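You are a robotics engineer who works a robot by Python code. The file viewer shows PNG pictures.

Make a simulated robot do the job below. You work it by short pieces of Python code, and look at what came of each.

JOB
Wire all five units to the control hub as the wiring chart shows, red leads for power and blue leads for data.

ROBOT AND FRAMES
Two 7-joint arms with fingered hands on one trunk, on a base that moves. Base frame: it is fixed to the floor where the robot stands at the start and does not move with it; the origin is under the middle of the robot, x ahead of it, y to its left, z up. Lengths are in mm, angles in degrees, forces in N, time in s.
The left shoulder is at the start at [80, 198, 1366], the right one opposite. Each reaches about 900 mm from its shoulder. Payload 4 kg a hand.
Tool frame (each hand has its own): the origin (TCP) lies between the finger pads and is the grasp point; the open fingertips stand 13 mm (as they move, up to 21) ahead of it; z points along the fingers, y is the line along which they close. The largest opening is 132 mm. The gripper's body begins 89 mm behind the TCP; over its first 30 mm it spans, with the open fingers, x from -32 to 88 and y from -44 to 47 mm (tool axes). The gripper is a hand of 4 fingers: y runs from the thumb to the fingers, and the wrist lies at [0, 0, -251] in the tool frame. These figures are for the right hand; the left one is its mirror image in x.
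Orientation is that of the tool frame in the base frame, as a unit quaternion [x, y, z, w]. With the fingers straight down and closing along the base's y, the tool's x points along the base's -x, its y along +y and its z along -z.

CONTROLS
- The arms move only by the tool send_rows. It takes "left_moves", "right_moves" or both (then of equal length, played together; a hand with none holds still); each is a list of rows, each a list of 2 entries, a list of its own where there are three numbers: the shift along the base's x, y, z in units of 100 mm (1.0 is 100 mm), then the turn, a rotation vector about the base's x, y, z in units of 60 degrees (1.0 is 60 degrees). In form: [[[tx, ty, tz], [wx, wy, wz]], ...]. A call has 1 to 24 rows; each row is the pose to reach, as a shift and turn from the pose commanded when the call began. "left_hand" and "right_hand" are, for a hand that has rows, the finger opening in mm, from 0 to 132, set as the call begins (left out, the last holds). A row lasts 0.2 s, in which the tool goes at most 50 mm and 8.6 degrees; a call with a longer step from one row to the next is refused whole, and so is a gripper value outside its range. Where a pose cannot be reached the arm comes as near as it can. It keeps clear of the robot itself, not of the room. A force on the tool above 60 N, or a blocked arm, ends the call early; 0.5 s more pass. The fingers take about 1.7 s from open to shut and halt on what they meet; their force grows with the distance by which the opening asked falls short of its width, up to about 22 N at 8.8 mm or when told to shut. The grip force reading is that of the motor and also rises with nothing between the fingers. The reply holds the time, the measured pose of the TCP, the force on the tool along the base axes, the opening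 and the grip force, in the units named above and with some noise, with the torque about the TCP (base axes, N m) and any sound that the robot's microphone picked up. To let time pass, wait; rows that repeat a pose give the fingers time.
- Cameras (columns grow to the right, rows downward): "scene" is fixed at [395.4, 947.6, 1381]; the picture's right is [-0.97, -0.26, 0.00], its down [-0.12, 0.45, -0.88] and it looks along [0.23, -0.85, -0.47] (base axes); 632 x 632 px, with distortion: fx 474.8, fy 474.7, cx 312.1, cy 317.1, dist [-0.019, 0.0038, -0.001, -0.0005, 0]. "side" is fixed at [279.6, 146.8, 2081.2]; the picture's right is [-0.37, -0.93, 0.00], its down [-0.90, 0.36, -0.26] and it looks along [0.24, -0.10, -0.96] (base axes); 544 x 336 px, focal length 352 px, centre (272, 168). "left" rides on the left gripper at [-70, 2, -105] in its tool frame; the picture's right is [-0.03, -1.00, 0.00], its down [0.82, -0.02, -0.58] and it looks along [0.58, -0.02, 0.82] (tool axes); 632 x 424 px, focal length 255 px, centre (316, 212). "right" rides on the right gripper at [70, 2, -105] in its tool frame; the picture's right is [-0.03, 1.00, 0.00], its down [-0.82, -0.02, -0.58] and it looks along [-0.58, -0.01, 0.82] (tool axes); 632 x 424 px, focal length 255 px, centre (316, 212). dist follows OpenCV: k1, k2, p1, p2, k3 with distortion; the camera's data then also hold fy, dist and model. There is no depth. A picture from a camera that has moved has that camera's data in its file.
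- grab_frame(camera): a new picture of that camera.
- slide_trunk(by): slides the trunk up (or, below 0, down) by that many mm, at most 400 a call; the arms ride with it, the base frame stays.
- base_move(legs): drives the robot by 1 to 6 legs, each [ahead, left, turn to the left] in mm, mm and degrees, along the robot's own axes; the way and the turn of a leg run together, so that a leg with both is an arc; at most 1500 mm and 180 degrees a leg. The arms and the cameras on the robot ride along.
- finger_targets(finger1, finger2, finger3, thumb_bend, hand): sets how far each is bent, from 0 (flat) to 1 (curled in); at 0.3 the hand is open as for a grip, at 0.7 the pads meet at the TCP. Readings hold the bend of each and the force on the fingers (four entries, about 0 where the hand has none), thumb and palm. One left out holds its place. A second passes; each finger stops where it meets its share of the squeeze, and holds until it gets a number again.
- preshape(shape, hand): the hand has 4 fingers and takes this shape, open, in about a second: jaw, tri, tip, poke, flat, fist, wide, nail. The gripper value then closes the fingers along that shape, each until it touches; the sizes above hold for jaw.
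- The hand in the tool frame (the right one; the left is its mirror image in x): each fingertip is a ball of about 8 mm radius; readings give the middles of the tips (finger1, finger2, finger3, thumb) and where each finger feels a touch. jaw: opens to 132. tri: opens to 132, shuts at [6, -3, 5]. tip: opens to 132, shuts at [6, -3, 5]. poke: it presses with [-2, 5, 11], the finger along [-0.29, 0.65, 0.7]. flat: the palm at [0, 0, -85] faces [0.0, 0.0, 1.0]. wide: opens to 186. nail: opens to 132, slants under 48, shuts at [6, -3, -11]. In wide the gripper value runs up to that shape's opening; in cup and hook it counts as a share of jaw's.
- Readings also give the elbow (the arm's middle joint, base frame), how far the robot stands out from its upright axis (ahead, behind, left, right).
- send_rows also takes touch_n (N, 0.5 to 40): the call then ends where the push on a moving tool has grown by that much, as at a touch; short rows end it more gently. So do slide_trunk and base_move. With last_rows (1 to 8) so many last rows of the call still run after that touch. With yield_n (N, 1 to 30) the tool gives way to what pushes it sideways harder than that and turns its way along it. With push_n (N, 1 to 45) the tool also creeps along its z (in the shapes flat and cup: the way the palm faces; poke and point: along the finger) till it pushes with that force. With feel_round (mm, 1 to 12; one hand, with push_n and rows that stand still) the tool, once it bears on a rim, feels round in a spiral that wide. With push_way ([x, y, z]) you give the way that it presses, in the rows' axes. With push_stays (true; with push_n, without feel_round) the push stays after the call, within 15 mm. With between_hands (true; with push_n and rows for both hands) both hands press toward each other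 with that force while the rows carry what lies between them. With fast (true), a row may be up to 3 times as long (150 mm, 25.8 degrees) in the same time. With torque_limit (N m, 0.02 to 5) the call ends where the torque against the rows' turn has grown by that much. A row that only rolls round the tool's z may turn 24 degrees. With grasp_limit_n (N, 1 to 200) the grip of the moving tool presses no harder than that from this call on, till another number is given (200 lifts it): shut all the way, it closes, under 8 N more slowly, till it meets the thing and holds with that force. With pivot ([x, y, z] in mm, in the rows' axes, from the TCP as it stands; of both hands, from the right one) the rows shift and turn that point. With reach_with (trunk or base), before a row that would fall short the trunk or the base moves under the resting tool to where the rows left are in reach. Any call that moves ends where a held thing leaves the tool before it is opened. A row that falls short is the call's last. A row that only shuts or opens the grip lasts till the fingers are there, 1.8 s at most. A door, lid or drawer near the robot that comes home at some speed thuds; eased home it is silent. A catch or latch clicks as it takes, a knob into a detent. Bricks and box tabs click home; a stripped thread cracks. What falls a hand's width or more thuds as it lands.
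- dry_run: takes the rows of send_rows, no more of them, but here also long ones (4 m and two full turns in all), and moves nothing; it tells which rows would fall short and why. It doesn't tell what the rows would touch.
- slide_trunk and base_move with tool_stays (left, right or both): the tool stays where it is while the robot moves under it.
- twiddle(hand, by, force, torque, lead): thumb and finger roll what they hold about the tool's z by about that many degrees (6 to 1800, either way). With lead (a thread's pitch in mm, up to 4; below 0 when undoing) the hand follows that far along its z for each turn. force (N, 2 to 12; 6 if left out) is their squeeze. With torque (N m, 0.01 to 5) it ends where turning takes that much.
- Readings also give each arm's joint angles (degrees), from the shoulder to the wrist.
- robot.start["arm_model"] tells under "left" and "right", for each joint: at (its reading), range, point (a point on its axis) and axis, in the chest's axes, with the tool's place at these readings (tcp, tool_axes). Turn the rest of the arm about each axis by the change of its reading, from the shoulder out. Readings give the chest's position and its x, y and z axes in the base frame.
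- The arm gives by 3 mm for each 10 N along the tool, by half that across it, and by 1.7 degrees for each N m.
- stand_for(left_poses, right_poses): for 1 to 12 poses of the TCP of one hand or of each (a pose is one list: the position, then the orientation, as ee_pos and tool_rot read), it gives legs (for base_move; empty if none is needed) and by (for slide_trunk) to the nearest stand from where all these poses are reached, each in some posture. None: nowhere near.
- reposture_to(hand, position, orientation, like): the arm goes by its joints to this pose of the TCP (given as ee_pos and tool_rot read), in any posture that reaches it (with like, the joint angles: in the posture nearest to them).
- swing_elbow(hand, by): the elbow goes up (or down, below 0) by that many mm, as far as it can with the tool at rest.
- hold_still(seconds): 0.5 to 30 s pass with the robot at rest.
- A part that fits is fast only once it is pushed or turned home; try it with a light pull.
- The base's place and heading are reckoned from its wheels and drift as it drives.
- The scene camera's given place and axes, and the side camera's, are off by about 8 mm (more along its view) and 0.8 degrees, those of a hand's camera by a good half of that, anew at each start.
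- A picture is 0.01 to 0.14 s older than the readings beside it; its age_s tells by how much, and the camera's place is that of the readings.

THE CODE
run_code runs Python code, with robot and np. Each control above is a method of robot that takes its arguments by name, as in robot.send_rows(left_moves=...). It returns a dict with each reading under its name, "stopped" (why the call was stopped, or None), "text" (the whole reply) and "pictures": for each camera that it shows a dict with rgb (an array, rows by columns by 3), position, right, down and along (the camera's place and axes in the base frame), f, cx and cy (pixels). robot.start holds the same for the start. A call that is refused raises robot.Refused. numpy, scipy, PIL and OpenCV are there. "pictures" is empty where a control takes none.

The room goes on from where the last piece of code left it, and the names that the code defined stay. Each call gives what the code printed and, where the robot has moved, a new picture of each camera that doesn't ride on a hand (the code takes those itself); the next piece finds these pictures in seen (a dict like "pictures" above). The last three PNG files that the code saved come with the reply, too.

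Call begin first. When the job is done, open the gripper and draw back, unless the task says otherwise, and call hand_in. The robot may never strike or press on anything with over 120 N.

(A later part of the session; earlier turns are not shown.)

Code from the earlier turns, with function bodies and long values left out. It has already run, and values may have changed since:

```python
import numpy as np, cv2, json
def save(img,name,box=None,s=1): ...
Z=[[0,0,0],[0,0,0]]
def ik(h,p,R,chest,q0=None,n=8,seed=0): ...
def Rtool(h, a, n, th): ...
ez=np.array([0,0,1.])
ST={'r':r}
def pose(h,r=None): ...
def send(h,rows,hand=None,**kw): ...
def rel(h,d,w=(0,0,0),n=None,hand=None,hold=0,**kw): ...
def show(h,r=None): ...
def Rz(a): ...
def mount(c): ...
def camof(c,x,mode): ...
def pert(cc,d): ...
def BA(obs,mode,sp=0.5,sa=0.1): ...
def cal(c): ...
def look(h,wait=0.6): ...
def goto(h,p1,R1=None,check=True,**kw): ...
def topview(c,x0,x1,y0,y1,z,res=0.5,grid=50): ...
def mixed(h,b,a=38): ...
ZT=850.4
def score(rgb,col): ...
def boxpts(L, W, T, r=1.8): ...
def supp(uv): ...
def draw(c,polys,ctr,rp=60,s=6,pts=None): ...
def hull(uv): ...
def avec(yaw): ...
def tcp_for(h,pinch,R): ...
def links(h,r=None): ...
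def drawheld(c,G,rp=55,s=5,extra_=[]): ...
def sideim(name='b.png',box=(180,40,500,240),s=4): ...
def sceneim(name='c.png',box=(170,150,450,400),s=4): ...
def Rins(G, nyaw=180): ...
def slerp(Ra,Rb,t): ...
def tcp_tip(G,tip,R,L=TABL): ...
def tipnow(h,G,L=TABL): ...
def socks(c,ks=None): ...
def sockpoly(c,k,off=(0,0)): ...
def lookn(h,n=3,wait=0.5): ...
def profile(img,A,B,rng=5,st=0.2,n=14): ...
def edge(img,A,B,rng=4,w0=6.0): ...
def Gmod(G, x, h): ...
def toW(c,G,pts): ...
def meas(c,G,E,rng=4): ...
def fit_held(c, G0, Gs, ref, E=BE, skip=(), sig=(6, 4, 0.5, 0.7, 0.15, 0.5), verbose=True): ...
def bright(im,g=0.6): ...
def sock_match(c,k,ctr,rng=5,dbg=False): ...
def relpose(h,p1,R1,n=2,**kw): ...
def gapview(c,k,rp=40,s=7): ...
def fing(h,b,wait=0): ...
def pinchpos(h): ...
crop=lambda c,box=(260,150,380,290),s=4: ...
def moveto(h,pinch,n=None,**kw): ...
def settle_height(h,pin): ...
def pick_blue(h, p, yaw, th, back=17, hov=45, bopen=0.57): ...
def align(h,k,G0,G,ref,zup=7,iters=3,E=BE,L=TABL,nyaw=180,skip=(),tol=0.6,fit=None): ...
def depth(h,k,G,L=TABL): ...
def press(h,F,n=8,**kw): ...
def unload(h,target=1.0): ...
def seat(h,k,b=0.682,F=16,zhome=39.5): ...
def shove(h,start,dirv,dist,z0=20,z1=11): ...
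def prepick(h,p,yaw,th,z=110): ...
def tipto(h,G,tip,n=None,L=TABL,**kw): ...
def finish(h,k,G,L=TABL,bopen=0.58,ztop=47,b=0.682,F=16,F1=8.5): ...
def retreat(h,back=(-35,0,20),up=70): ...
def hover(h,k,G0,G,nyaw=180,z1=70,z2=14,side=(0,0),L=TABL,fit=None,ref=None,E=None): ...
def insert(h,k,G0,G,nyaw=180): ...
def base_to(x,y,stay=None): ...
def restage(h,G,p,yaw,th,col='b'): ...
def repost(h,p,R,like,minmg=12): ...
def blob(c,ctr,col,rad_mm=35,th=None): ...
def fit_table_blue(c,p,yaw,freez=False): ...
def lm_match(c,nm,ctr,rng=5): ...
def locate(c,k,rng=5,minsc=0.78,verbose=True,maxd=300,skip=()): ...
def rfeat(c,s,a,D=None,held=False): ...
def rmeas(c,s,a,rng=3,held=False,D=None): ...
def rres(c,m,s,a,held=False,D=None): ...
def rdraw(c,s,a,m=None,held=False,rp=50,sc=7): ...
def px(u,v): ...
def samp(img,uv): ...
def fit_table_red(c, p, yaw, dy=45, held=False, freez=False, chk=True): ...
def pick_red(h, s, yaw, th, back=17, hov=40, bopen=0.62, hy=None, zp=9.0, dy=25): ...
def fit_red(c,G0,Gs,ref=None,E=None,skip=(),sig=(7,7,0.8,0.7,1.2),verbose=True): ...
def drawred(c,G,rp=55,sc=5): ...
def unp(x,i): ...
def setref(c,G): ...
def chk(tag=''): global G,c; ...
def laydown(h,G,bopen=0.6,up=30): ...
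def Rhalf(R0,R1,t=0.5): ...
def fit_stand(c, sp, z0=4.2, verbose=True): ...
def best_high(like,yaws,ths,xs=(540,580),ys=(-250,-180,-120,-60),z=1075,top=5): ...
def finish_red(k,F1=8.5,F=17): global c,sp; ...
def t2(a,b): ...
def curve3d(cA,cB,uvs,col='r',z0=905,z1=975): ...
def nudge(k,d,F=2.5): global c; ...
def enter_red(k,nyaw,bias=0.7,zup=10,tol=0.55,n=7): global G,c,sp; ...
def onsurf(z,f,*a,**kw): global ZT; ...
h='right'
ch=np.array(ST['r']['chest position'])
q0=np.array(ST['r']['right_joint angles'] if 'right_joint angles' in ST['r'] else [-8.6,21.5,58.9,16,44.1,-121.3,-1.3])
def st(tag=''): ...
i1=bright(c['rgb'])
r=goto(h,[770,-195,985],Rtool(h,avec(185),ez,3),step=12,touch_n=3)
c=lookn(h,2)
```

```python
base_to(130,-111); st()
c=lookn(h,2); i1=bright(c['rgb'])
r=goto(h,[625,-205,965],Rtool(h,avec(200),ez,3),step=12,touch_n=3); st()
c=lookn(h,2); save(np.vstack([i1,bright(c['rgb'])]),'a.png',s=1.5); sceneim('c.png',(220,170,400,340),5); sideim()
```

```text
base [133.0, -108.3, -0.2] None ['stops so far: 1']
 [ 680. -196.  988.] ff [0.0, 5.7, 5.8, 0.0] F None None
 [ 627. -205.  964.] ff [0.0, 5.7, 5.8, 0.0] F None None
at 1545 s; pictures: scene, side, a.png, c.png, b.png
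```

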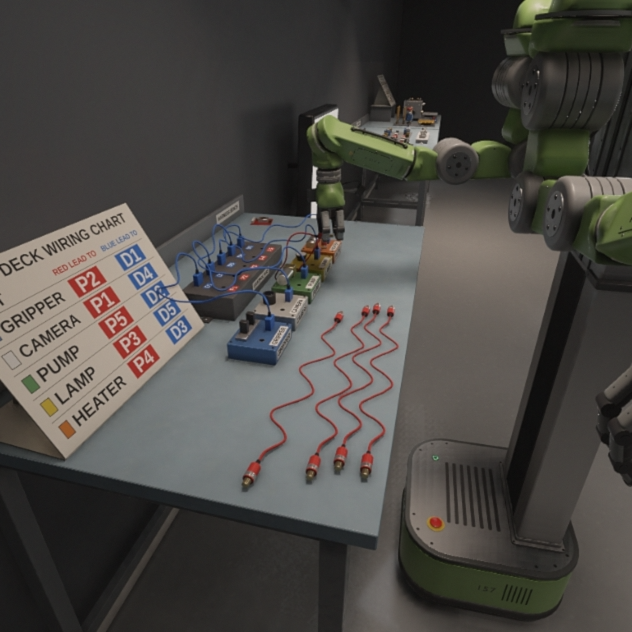

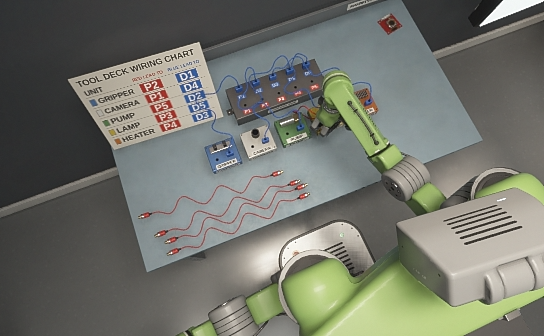

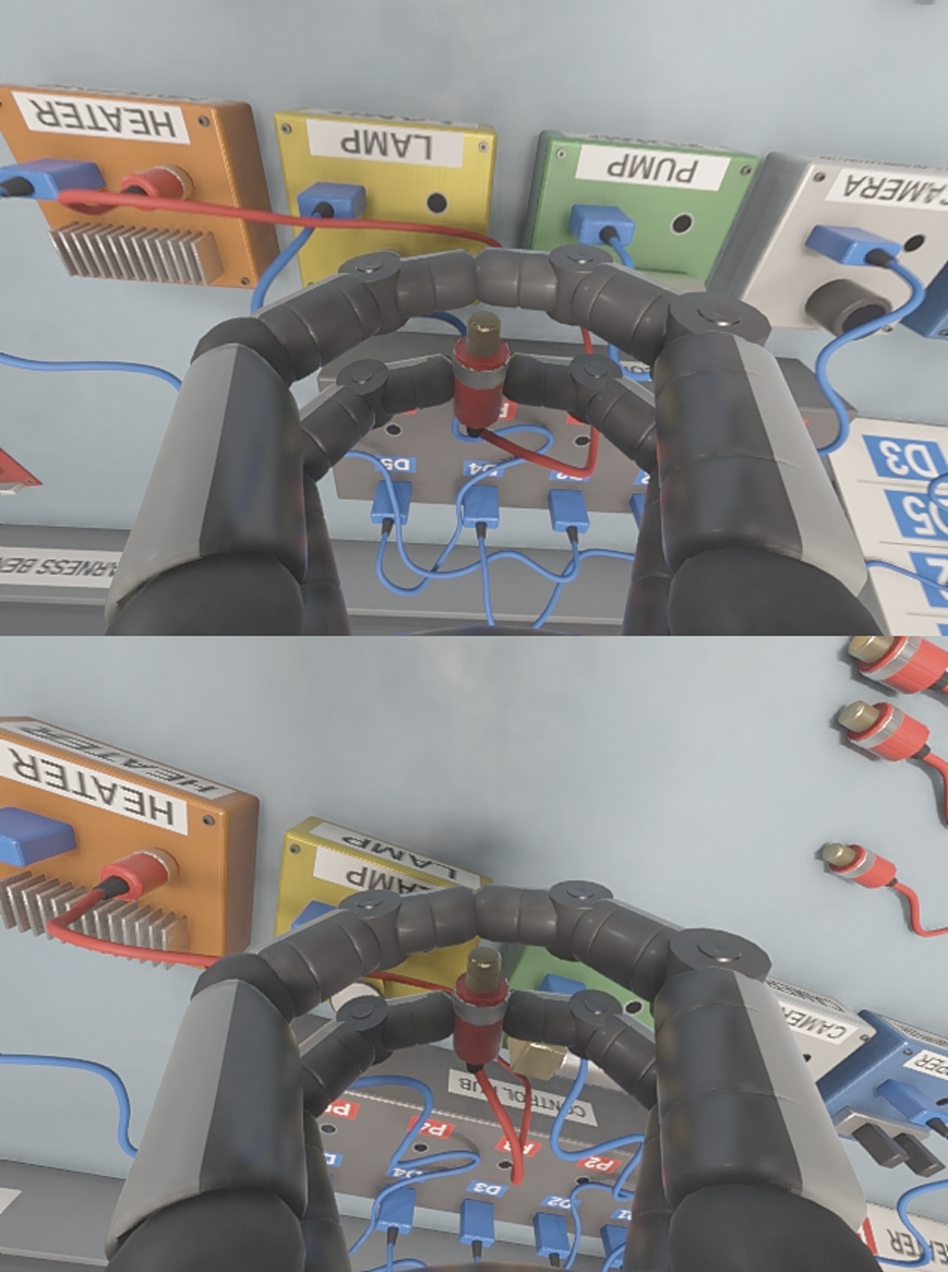

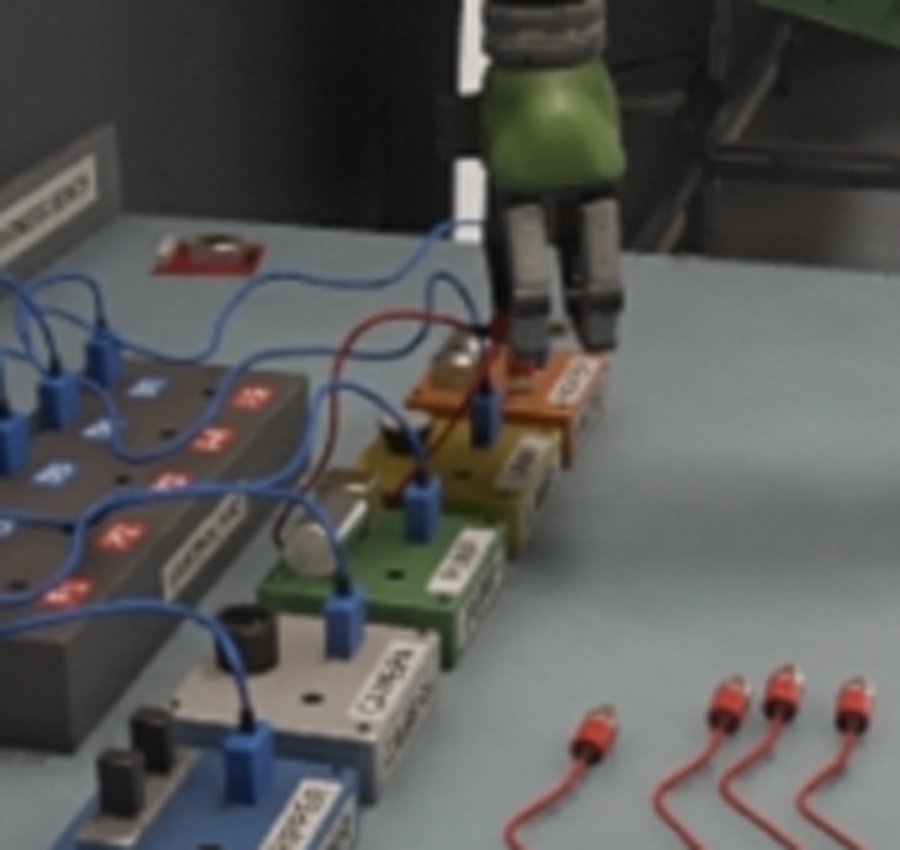

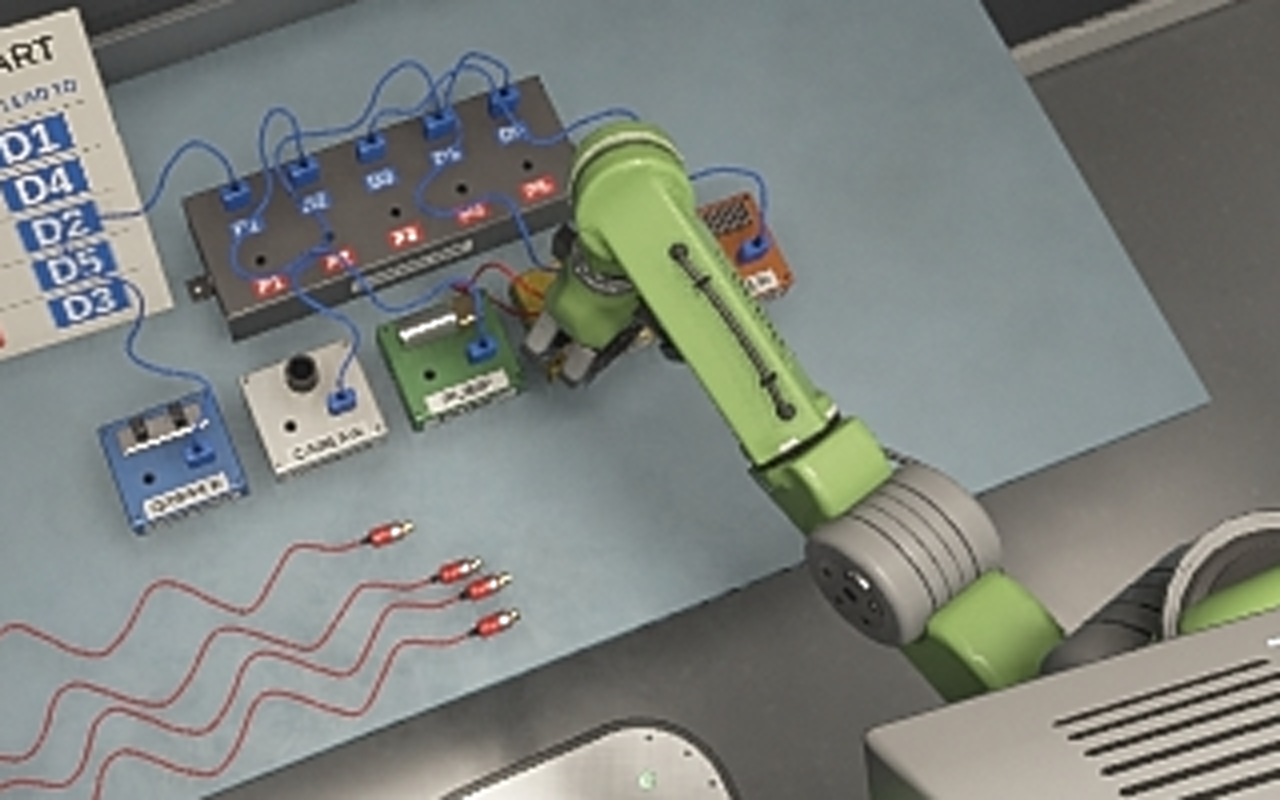

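```python
base_to(55,-111); st()
r=goto(h,[540,-205,905],Rtool(h,avec(170),ez,3),step=12,touch_n=3); st()
c=lookn(h,2); i1=bright(c['rgb'])
r=goto(h,[530,-160,868],Rtool(h,avec(125),ez,3),step=12,touch_n=3); st()
c=lookn(h,2); save(np.vstack([i1,bright(c['rgb'])]),'a.png',s=1.5); sceneim('c.png',(250,190,430,360),5)
```

```text
base [55.4, -114.2, -0.0] None ['stops so far: 1']
 [ 547. -206.  965.] ff [0.1, 5.6, 5.9, 0.0] F None None
 [ 542. -206.  904.] ff [0.0, 5.7, 5.8, 0.0] F None None
 [ 529. -161.  868.] ff [0.0, 5.7, 5.7, 0.0] F None None
at 1554 s; pictures: scene, side, a.png, c.png
```

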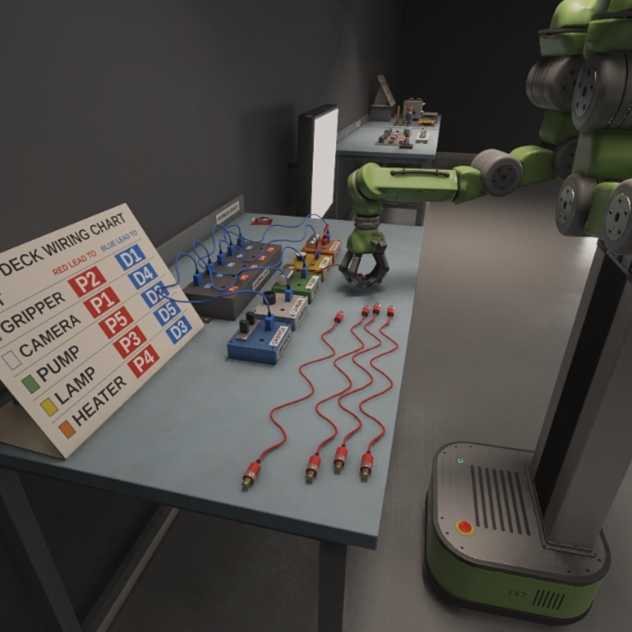

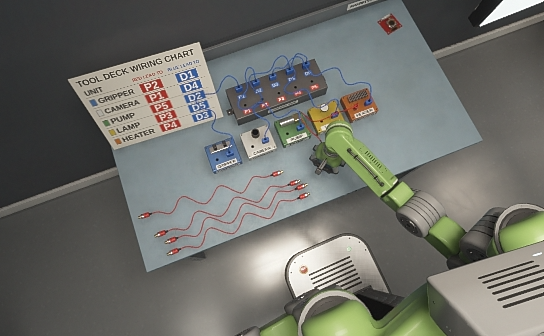

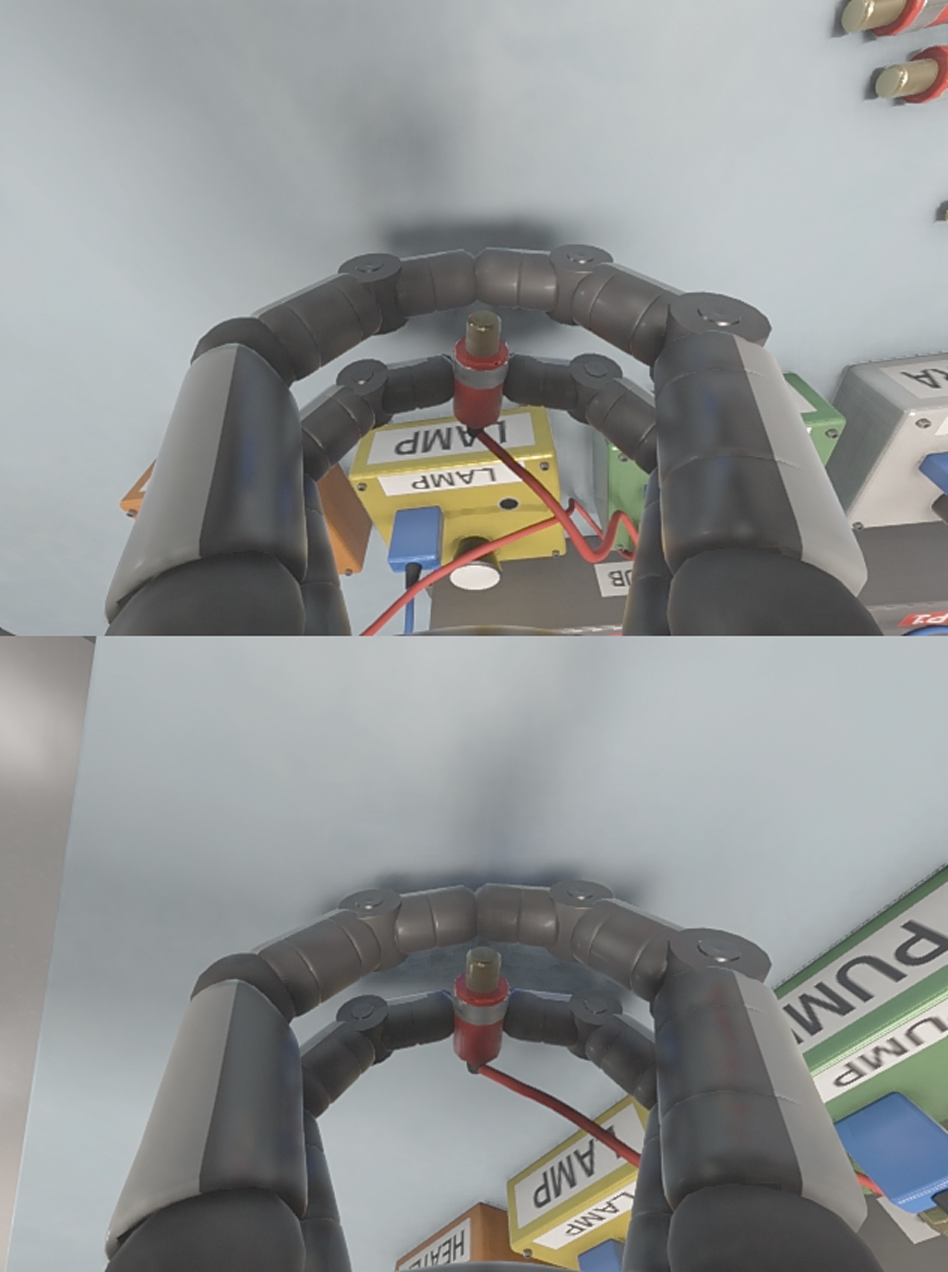

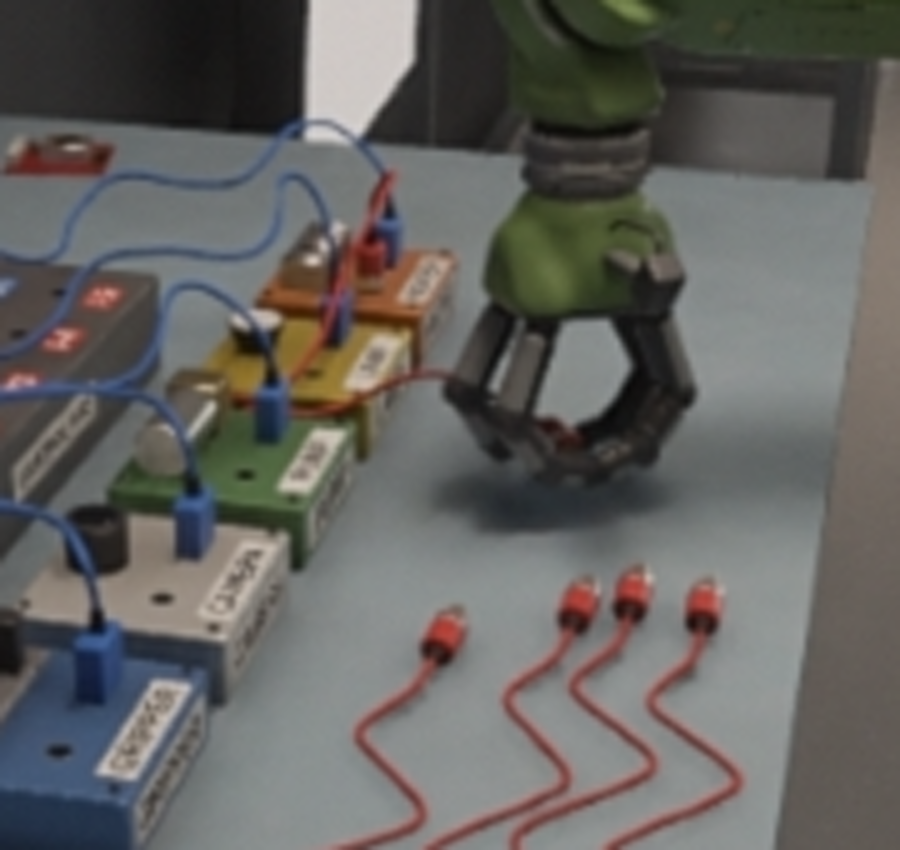

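```python
r=goto(h,[535,-110,862],Rtool(h,avec(110),ez,3),step=12,touch_n=3); st()
r=goto(h,[548,-72,860],Rtool(h,avec(95),ez,3),step=12,touch_n=3); st()
c=lookn(h,2); i1=bright(c['rgb'])
r=rel(h,[0,0,-13],n=7,touch_n=1.5); st()
c=lookn(h,2); save(np.vstack([i1,bright(c['rgb'])]),'a.png',s=1.5); sceneim('c.png',(250,190,430,360),5); sideim()
```

```text
[ 536. -110.  862.] ff [0.1, 5.6, 5.8, 0.0] F None None
 [548. -71. 861.] ff [0.0, 5.7, 5.7, 0.0] F None None
STOPPED stopped in row 7 (right hand): the force on the tool changed by as much as was asked; the commanded pose now lies on the row's line, as far along as the tool got
 [548. -72. 848.] ff [0.0, 5.8, 5.7, 0.0] F None stopped in row 7 (right hand): the force on the tool changed by as much as was asked; the commanded pose now lies on the row's line, as far along as the tool got
at 1563 s; pictures: scene, side, a.png, c.png, b.png
```

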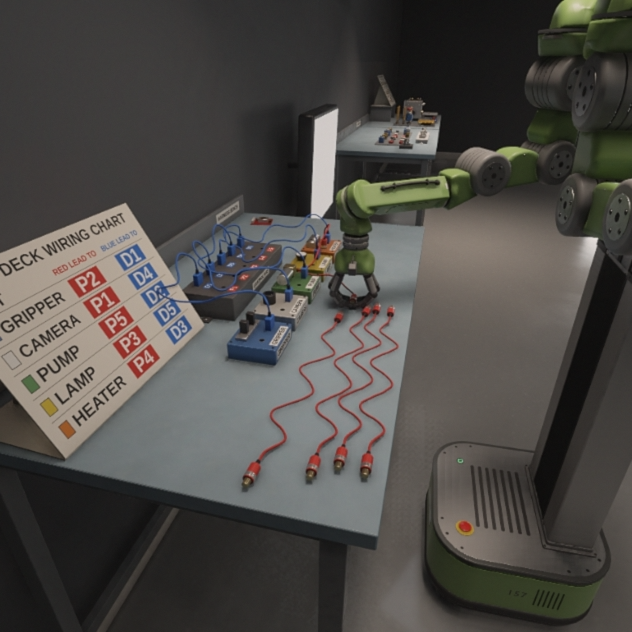

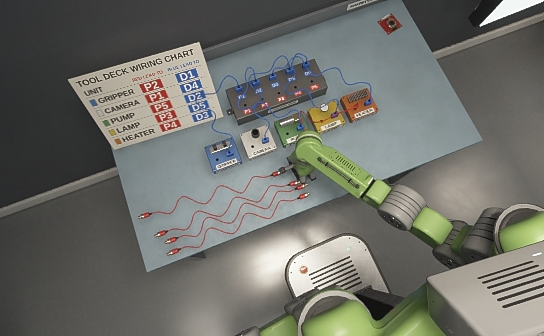

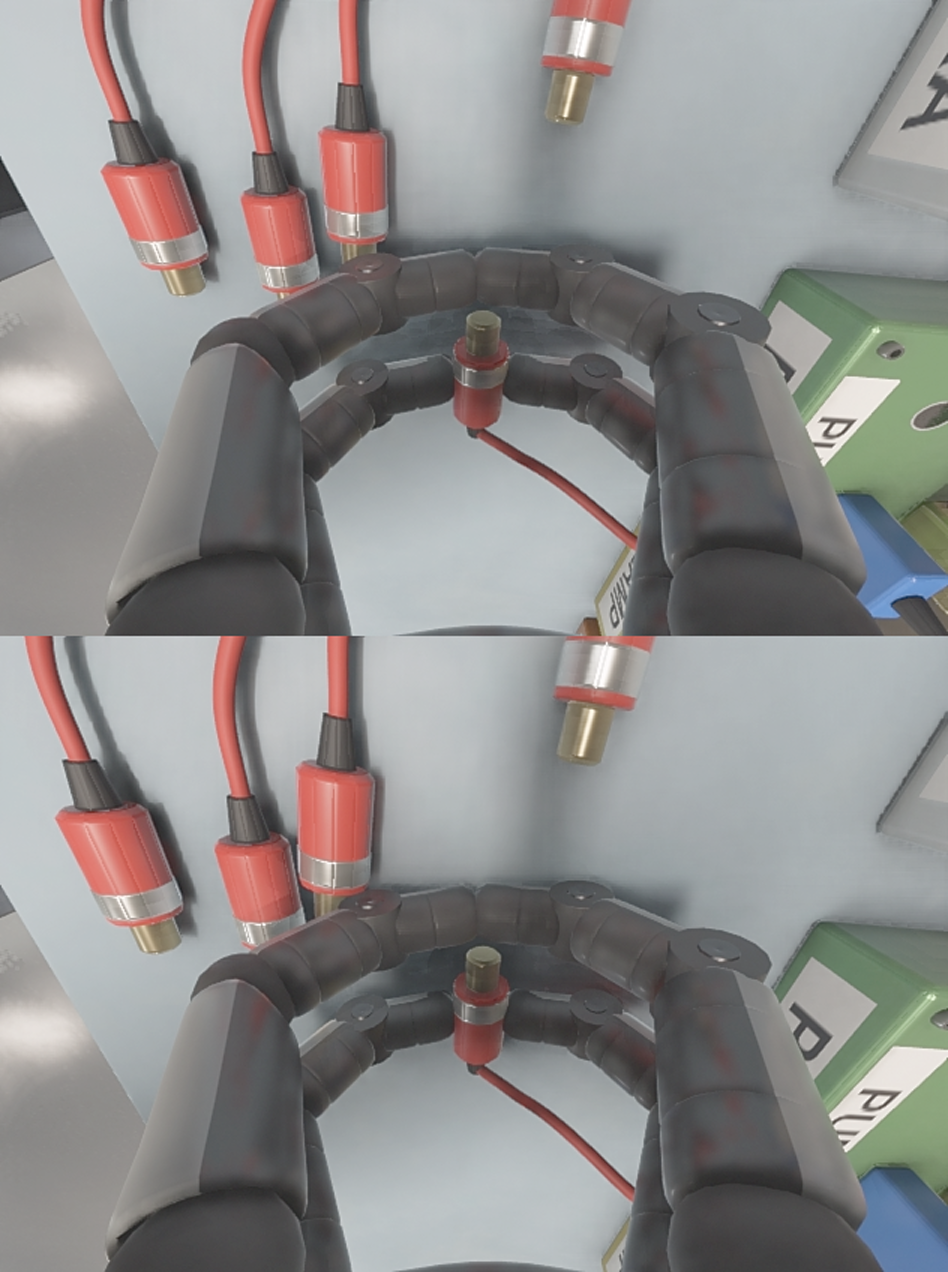

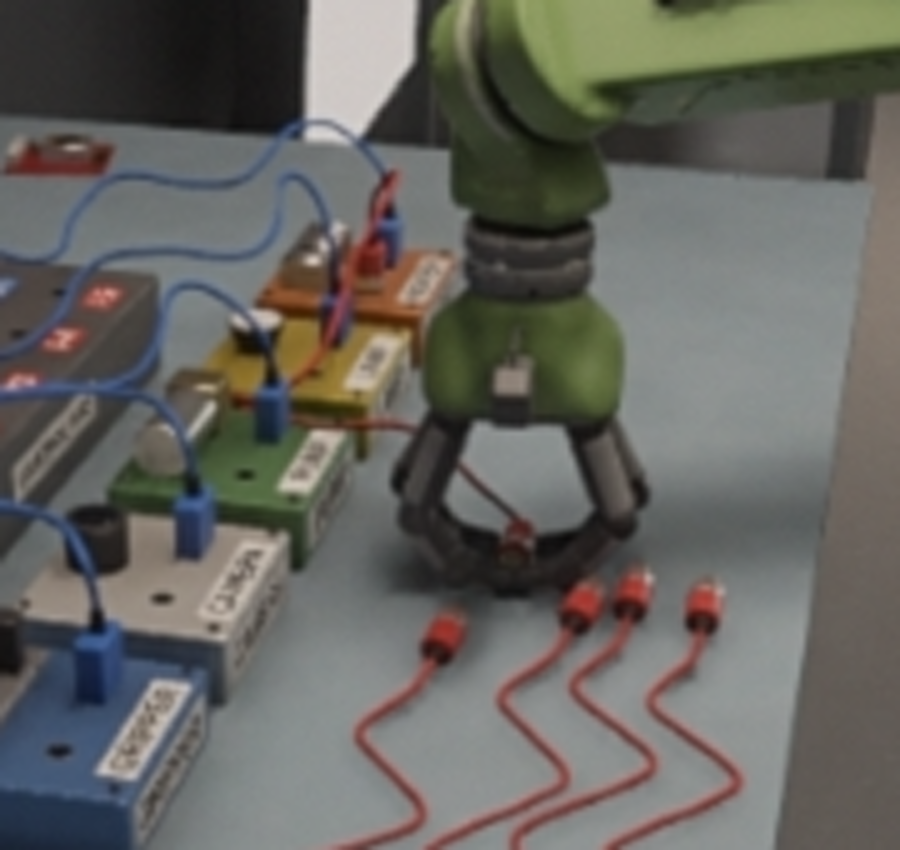

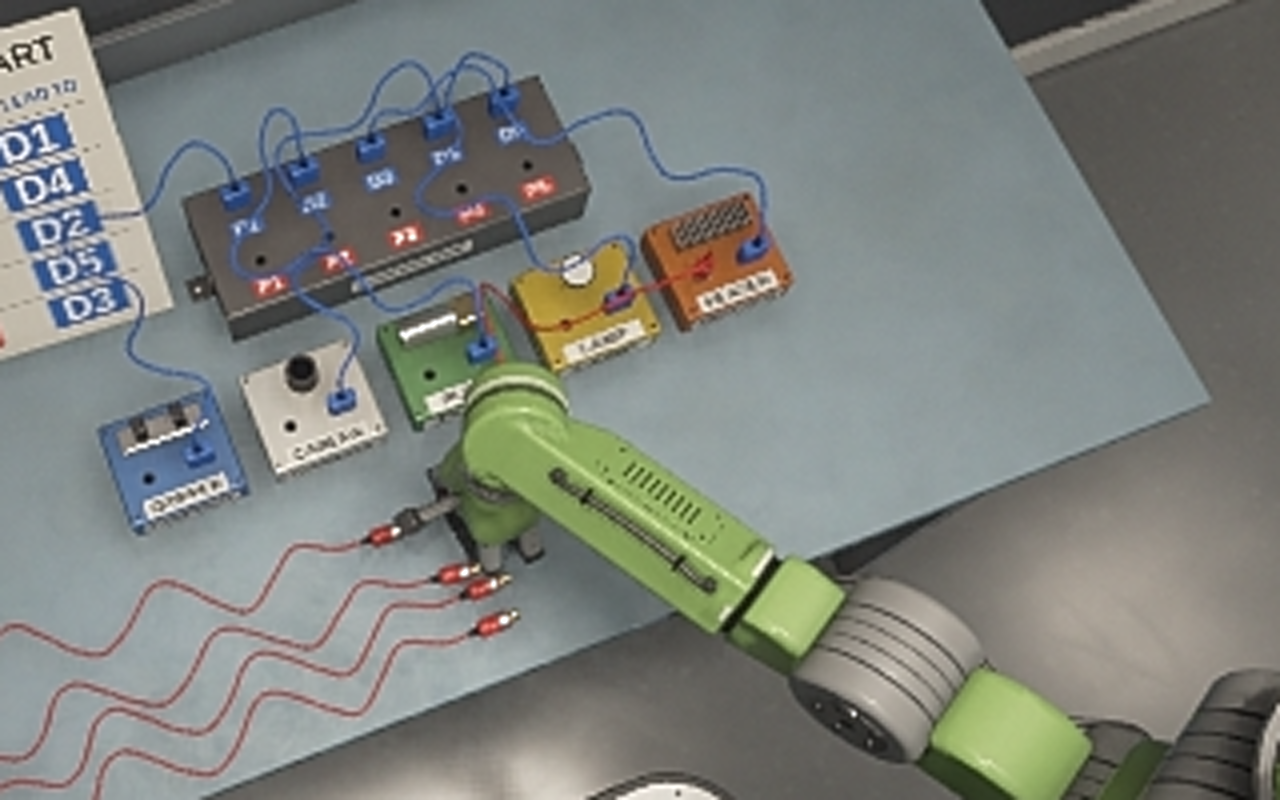

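```python
r=rel(h,[7,-14,1.5],n=4); st()
r=rel(h,[0,0,-3],n=3,touch_n=1.5); st()
r=send(h,[Z]*6,hand=16); r=send(h,[Z]*6,hand=26); st()
c=lookn(h,2); i1=bright(c['rgb'])
r=rel(h,[0,0,40],n=5); st()
r=send(h,[Z]*2,hand=38,grasp_limit_n=200)
c=lookn(h,2); save(np.vstack([i1,bright(c['rgb'])]),'a.png',s=1.5); sceneim('c.png',(250,190,430,360),5)
```

```text
[554. -86. 848.] ff [0.0, 5.8, 5.9, 0.1] F None None
STOPPED stopped in row 3 (right hand): the force on the tool changed by as much as was asked; the commanded pose now lies on the row's line, as far along as the tool got
 [556. -86. 848.] ff [0.0, 5.7, 5.8, 0.0] F None stopped in row 3 (right hand): the force on the tool changed by as much as was asked; the commanded pose now lies on the row's line, as far along as the tool got
 [555. -86. 849.] ff [0.1, 2.8, 0.0, 0.0] F None None
 [554. -84. 888.] ff [0.1, 0.0, 0.1, 0.1] F None None
at 1573 s; pictures: scene, side, a.png, c.png
```

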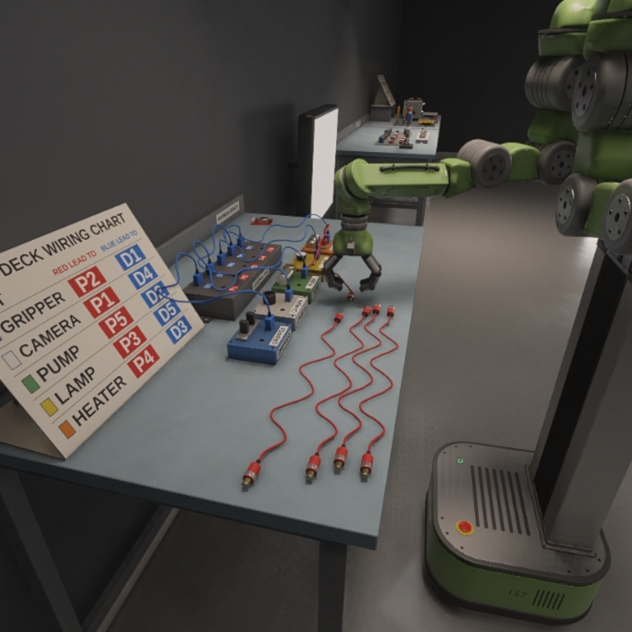

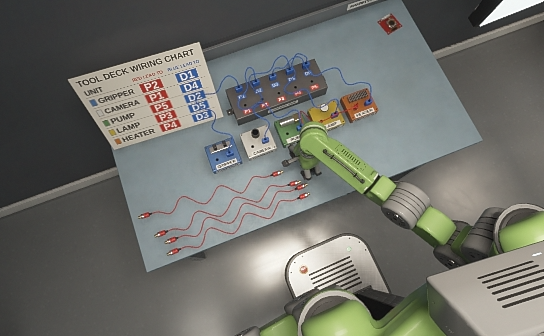

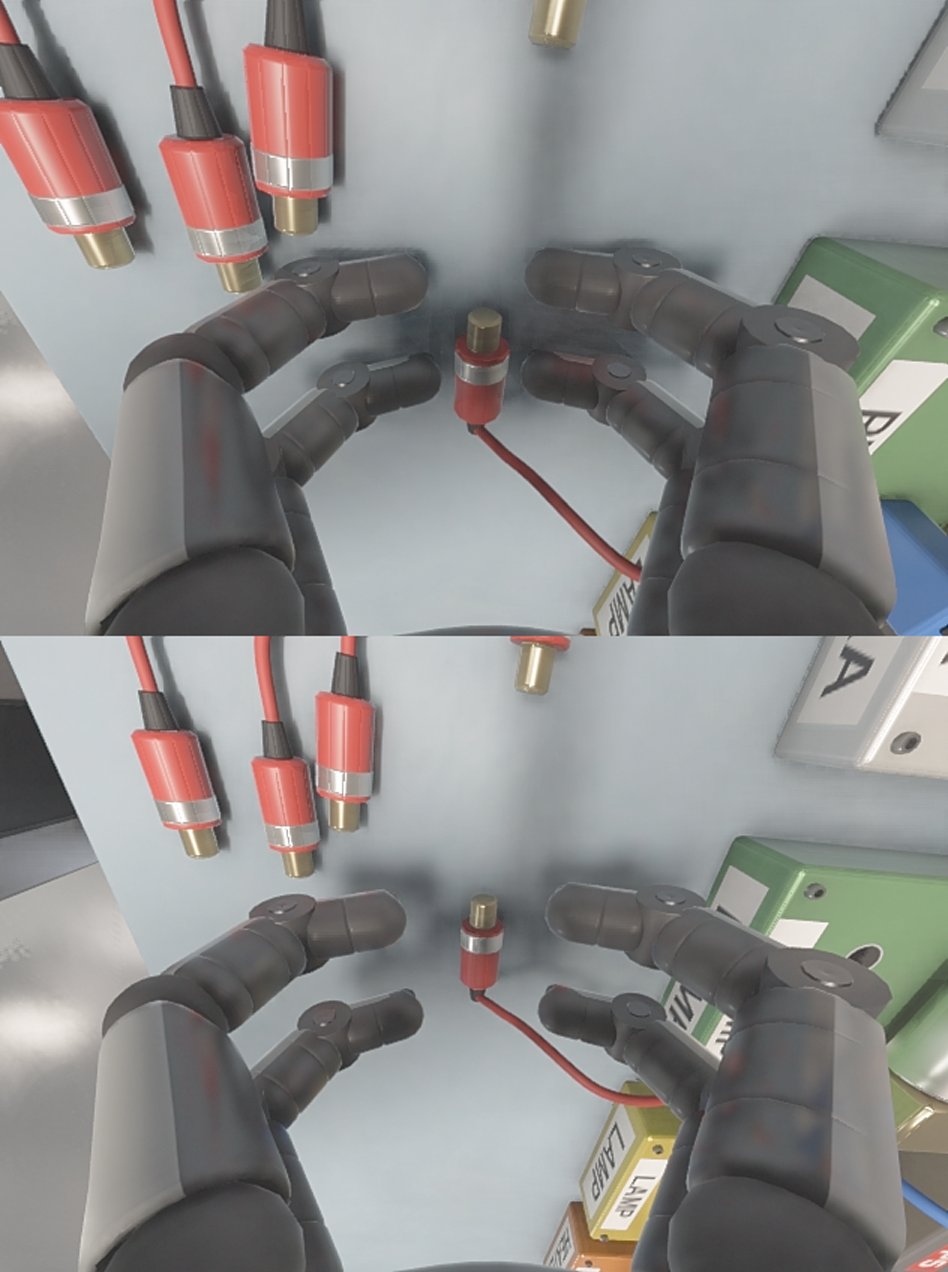

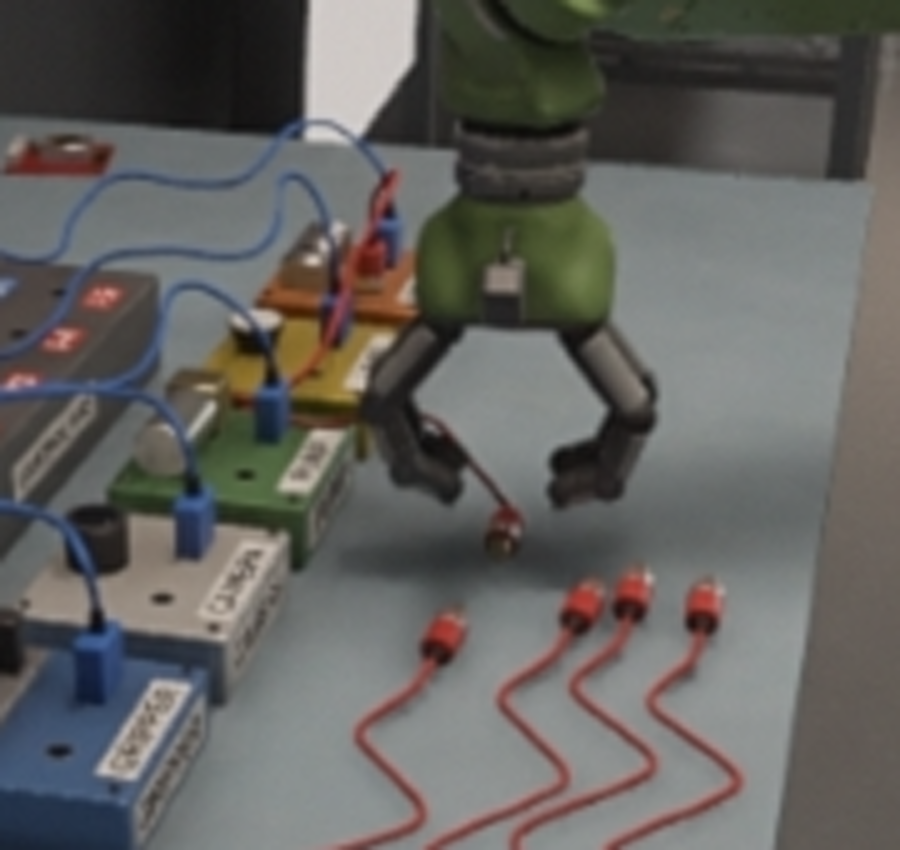

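```python
c=lookn(h,2); s,yaw,im=fit_table_red(c,[556,-104],92,dy=20,held=True,chk=False)
rel(h,[0,0,50]); print(mixed(h,0.61))
prepick(h,s+[0,-18,0],min(yaw,88),66,z=95); show(h)
c=lookn(h,2); s,yaw,im2=fit_table_red(c,s-18*avec(yaw),yaw,dy=15,held=True,chk=False)
save(np.hstack([im,im2]),'b.png'); save(bright(c['rgb']),'a.png',s=2); sceneim('c.png',(250,190,430,360),5)
```

```text
red [556.84 -89.67 858.4 ] yaw 90.2 med 0.33 bad 4
[[17.7, 26.9, -11.0], [-17.7, 18.5, 1.3], [-17.9, -18.5, 1.2], [18.0, -26.6, -11.4]]
right [557.6, -106.2, 963.3] F [0.2, -0.3, -0.6] open 39.0 ff [0.0, 0.1, 0.0, 0.0, 0.0, 0.0] q [3.7, -18.5, 84.9, 16.5, 100.2, -107.4, 27.1] elb [251.6, -317.5, 1140.3] ['stops so far: 1']
red [557.53 -92.05 858.4 ] yaw 90.1 med 0.12 bad 0
at 1584 s; pictures: scene, side, b.png, a.png, c.png
```

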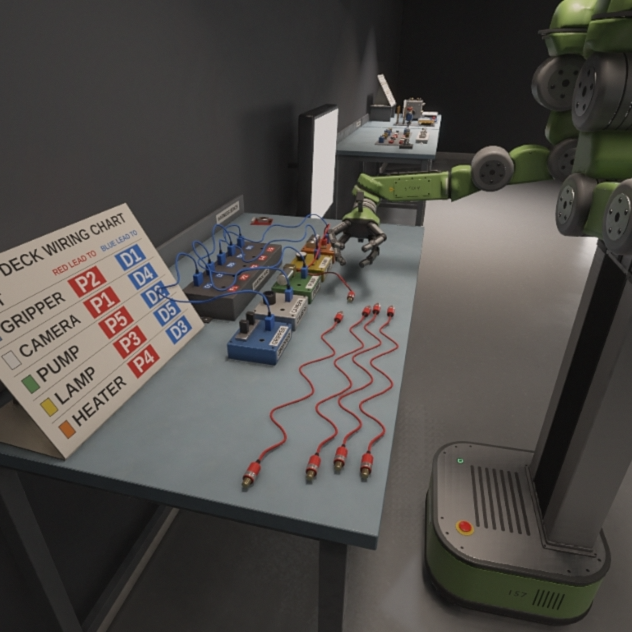

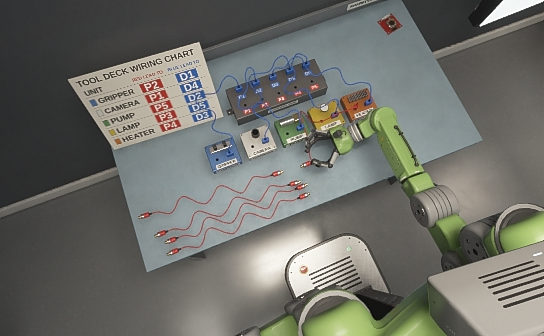

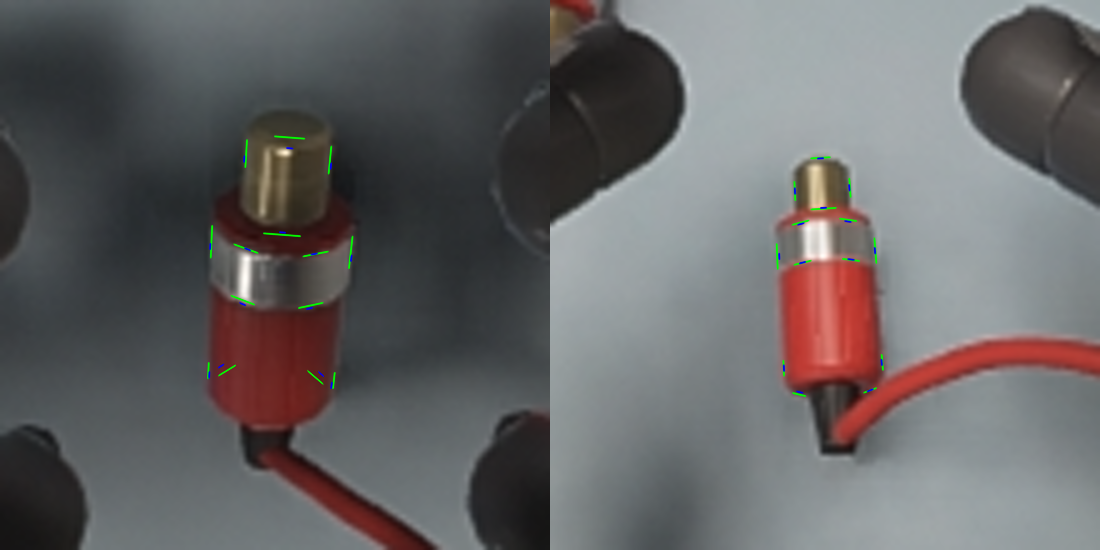

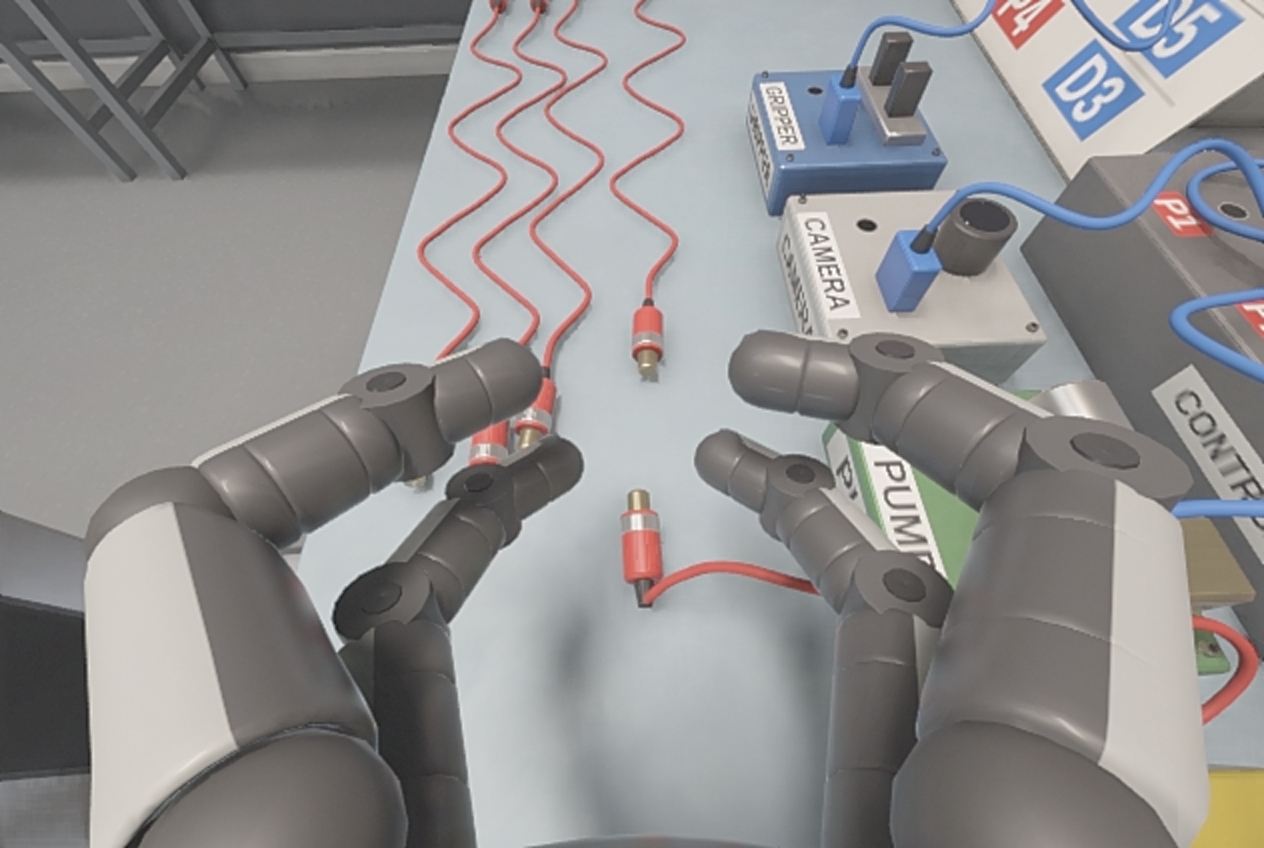

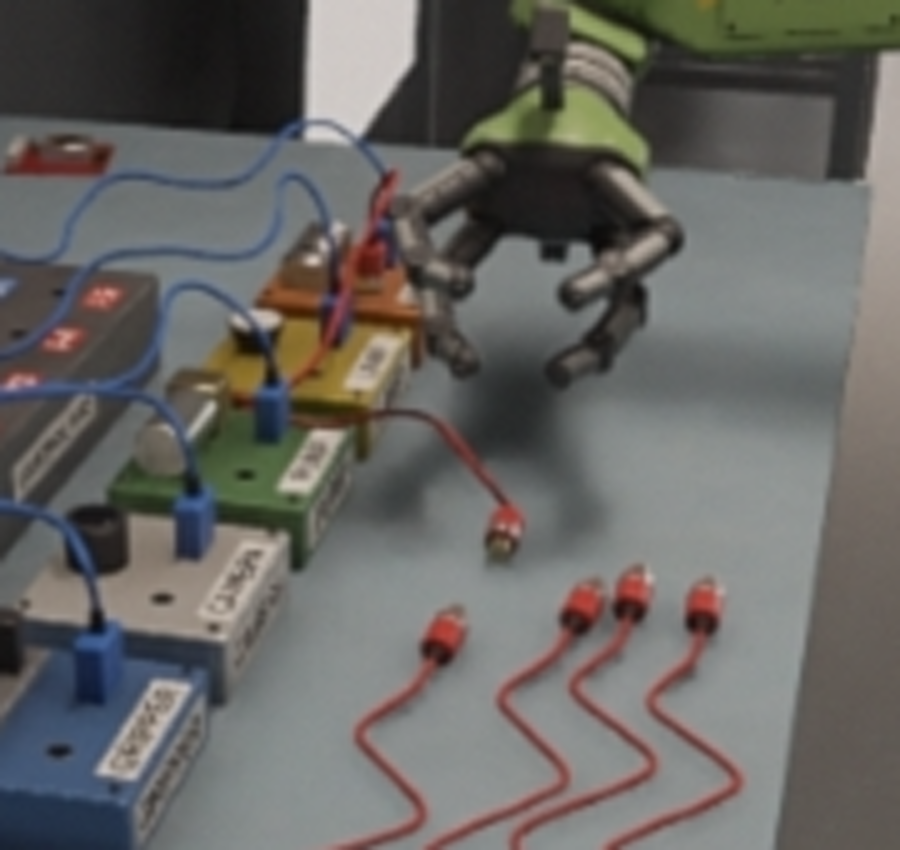

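```python
def approach_red(s,yaw,th,back=18,hovs=(45,28,16,8),bopen=0.615,zp=8.8,dy=14,hy=None):
    fing(h,bopen); ims=[]
    for i,hv in enumerate(hovs):
        a=avec(yaw); R=Rtool(h,a if hy is None else avec(hy),ez,th); pin=np.r_[s[:2],ZT+zp]-back*a
        goto(h,tcp_for(h,pin+[0,0,hv],R),R,step=25 if i==0 else 10); c=lookn(h,2); s,yaw,im0=fit_table_red(c,s-18*a,yaw,dy=dy,held=True,chk=False); ims.append(cv2.resize(im0,(300,300)))
    save(np.hstack(ims),'b.png'); save(bright(c['rgb']),'a.png',s=1.5)
    return s,yaw
def close_red(s,yaw,back=18,zp=8.8):
    a=avec(yaw); pin=s-back*a; pin[2]=ZT+zp; settle_height(h,pin)
    c=lookn(h,2); s,yaw,im0=fit_table_red(c,s-18*a,yaw,dy=8,held=True)
    a=avec(yaw); pin=s-back*a; pin[2]=ZT+zp; e=pinchpos(h)-pin; print('pinch err',e)
    if np.linalg.norm(e[:2])>1.8:
        settle_height(h,pin); c=lookn(h,2); s,yaw,im0=fit_table_red(c,s-18*a,yaw,dy=8,held=True)
    for b in (0.655,0.85): r=fing(h,b)
    c=lookn(h,2); r=ST['r']; print('grip',r[h+'_finger forces'][1:3],r[h+'_fingertips'][1:3],r[h+'_mean force'])
    s,yaw,im=fit_table_red(c,s-18*a,yaw,dy=12,held=True,chk=False); p_,R=pose(h); G=(R.T@(s-p_),R.T@Rz(yaw))
    tp=np.array(r[h+'_fingertips'][1:3]); print('pinch in plug frame',G[1].T@(tp.mean(0)-G[0]))
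    return G,c,np.hstack([im0,im])
s,yaw=approach_red(s,yaw,66); sceneim('c.png',(250,190,430,360),5); show(h)
```

```text
red [557.26 -89.83 858.4 ] yaw 89.4 med 0.15 bad 1
red [ 557.97 -101.2   858.4 ] yaw 73.7 med 1.39 bad 8
red [ 551.19 -125.32  858.4 ] yaw 55.6 med 1.02 bad 8
Traceback (most recent call last):
  File "code203", line 19, in <module>
    s,yaw=approach_red(s,yaw,66); sceneim('c.png',(250,190,430,360),5); show(h)
          ~~~~~~~~~~~~^^^^^^^^^^
  File "code203", line 5, in approach_red
    goto(h,tcp_for(h,pin+[0,0,hv],R),R,step=25 if i==0 else 10); c=lookn(h,2); s,yaw,im0=fit_table_red(c,s-18*a,yaw,dy=dy,held=True,chk=False); ims.append(cv2.resize(im0,(300,300)))
                                                                                         ~~~~~~~~~~~~~^^^^^^^^^^^^^^^^^^^^^^^^^^^^^^^^^^^^^^^^
  File "code120", line 5, in fit_table_red
    b=blob(c,[p[0],p[1],ZT+8],'r',rad_mm=25); M_=cv2.moments(b.astype(np.float32)); m=onz(c,M_['m10']/M_['m00'],M_['m01']/M_['m00'],ZT+8)
                                                             ^^^^^^^^
AttributeError: 'NoneType' object has no attribute 'astype'
at 1591 s; pictures: scene, side
```

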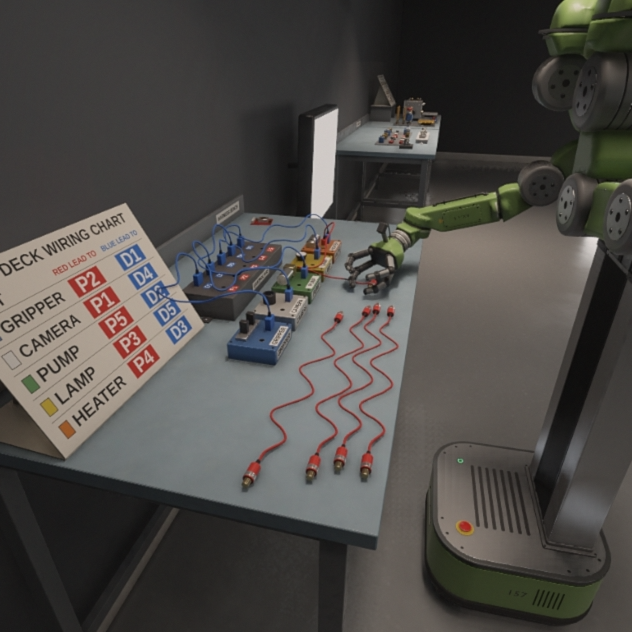

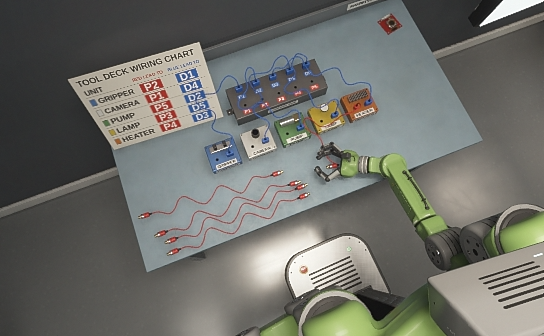

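```python
c=lookn(h,2); save(bright(c['rgb']),'a.png',s=2); sceneim('c.png',(270,200,430,340),6); sideim('b.png',(270,90,410,210),8); show(h); print(pinchpos(h))
```

```text
right [543.2, -137.1, 885.0] F [0.5, -0.2, 0.3] open 38.9 ff [0.1, 0.1, 0.0, 0.0, 0.1, 0.0] q [3.9, -50.7, 86.9, 36.4, 90.1, -65.6, 12.4] elb [135.3, -309.0, 1111.4] ['stops so far: 1']
[ 541.67 -139.44  866.53]
at 1592 s; pictures: scene, side, a.png, c.png, b.png
```

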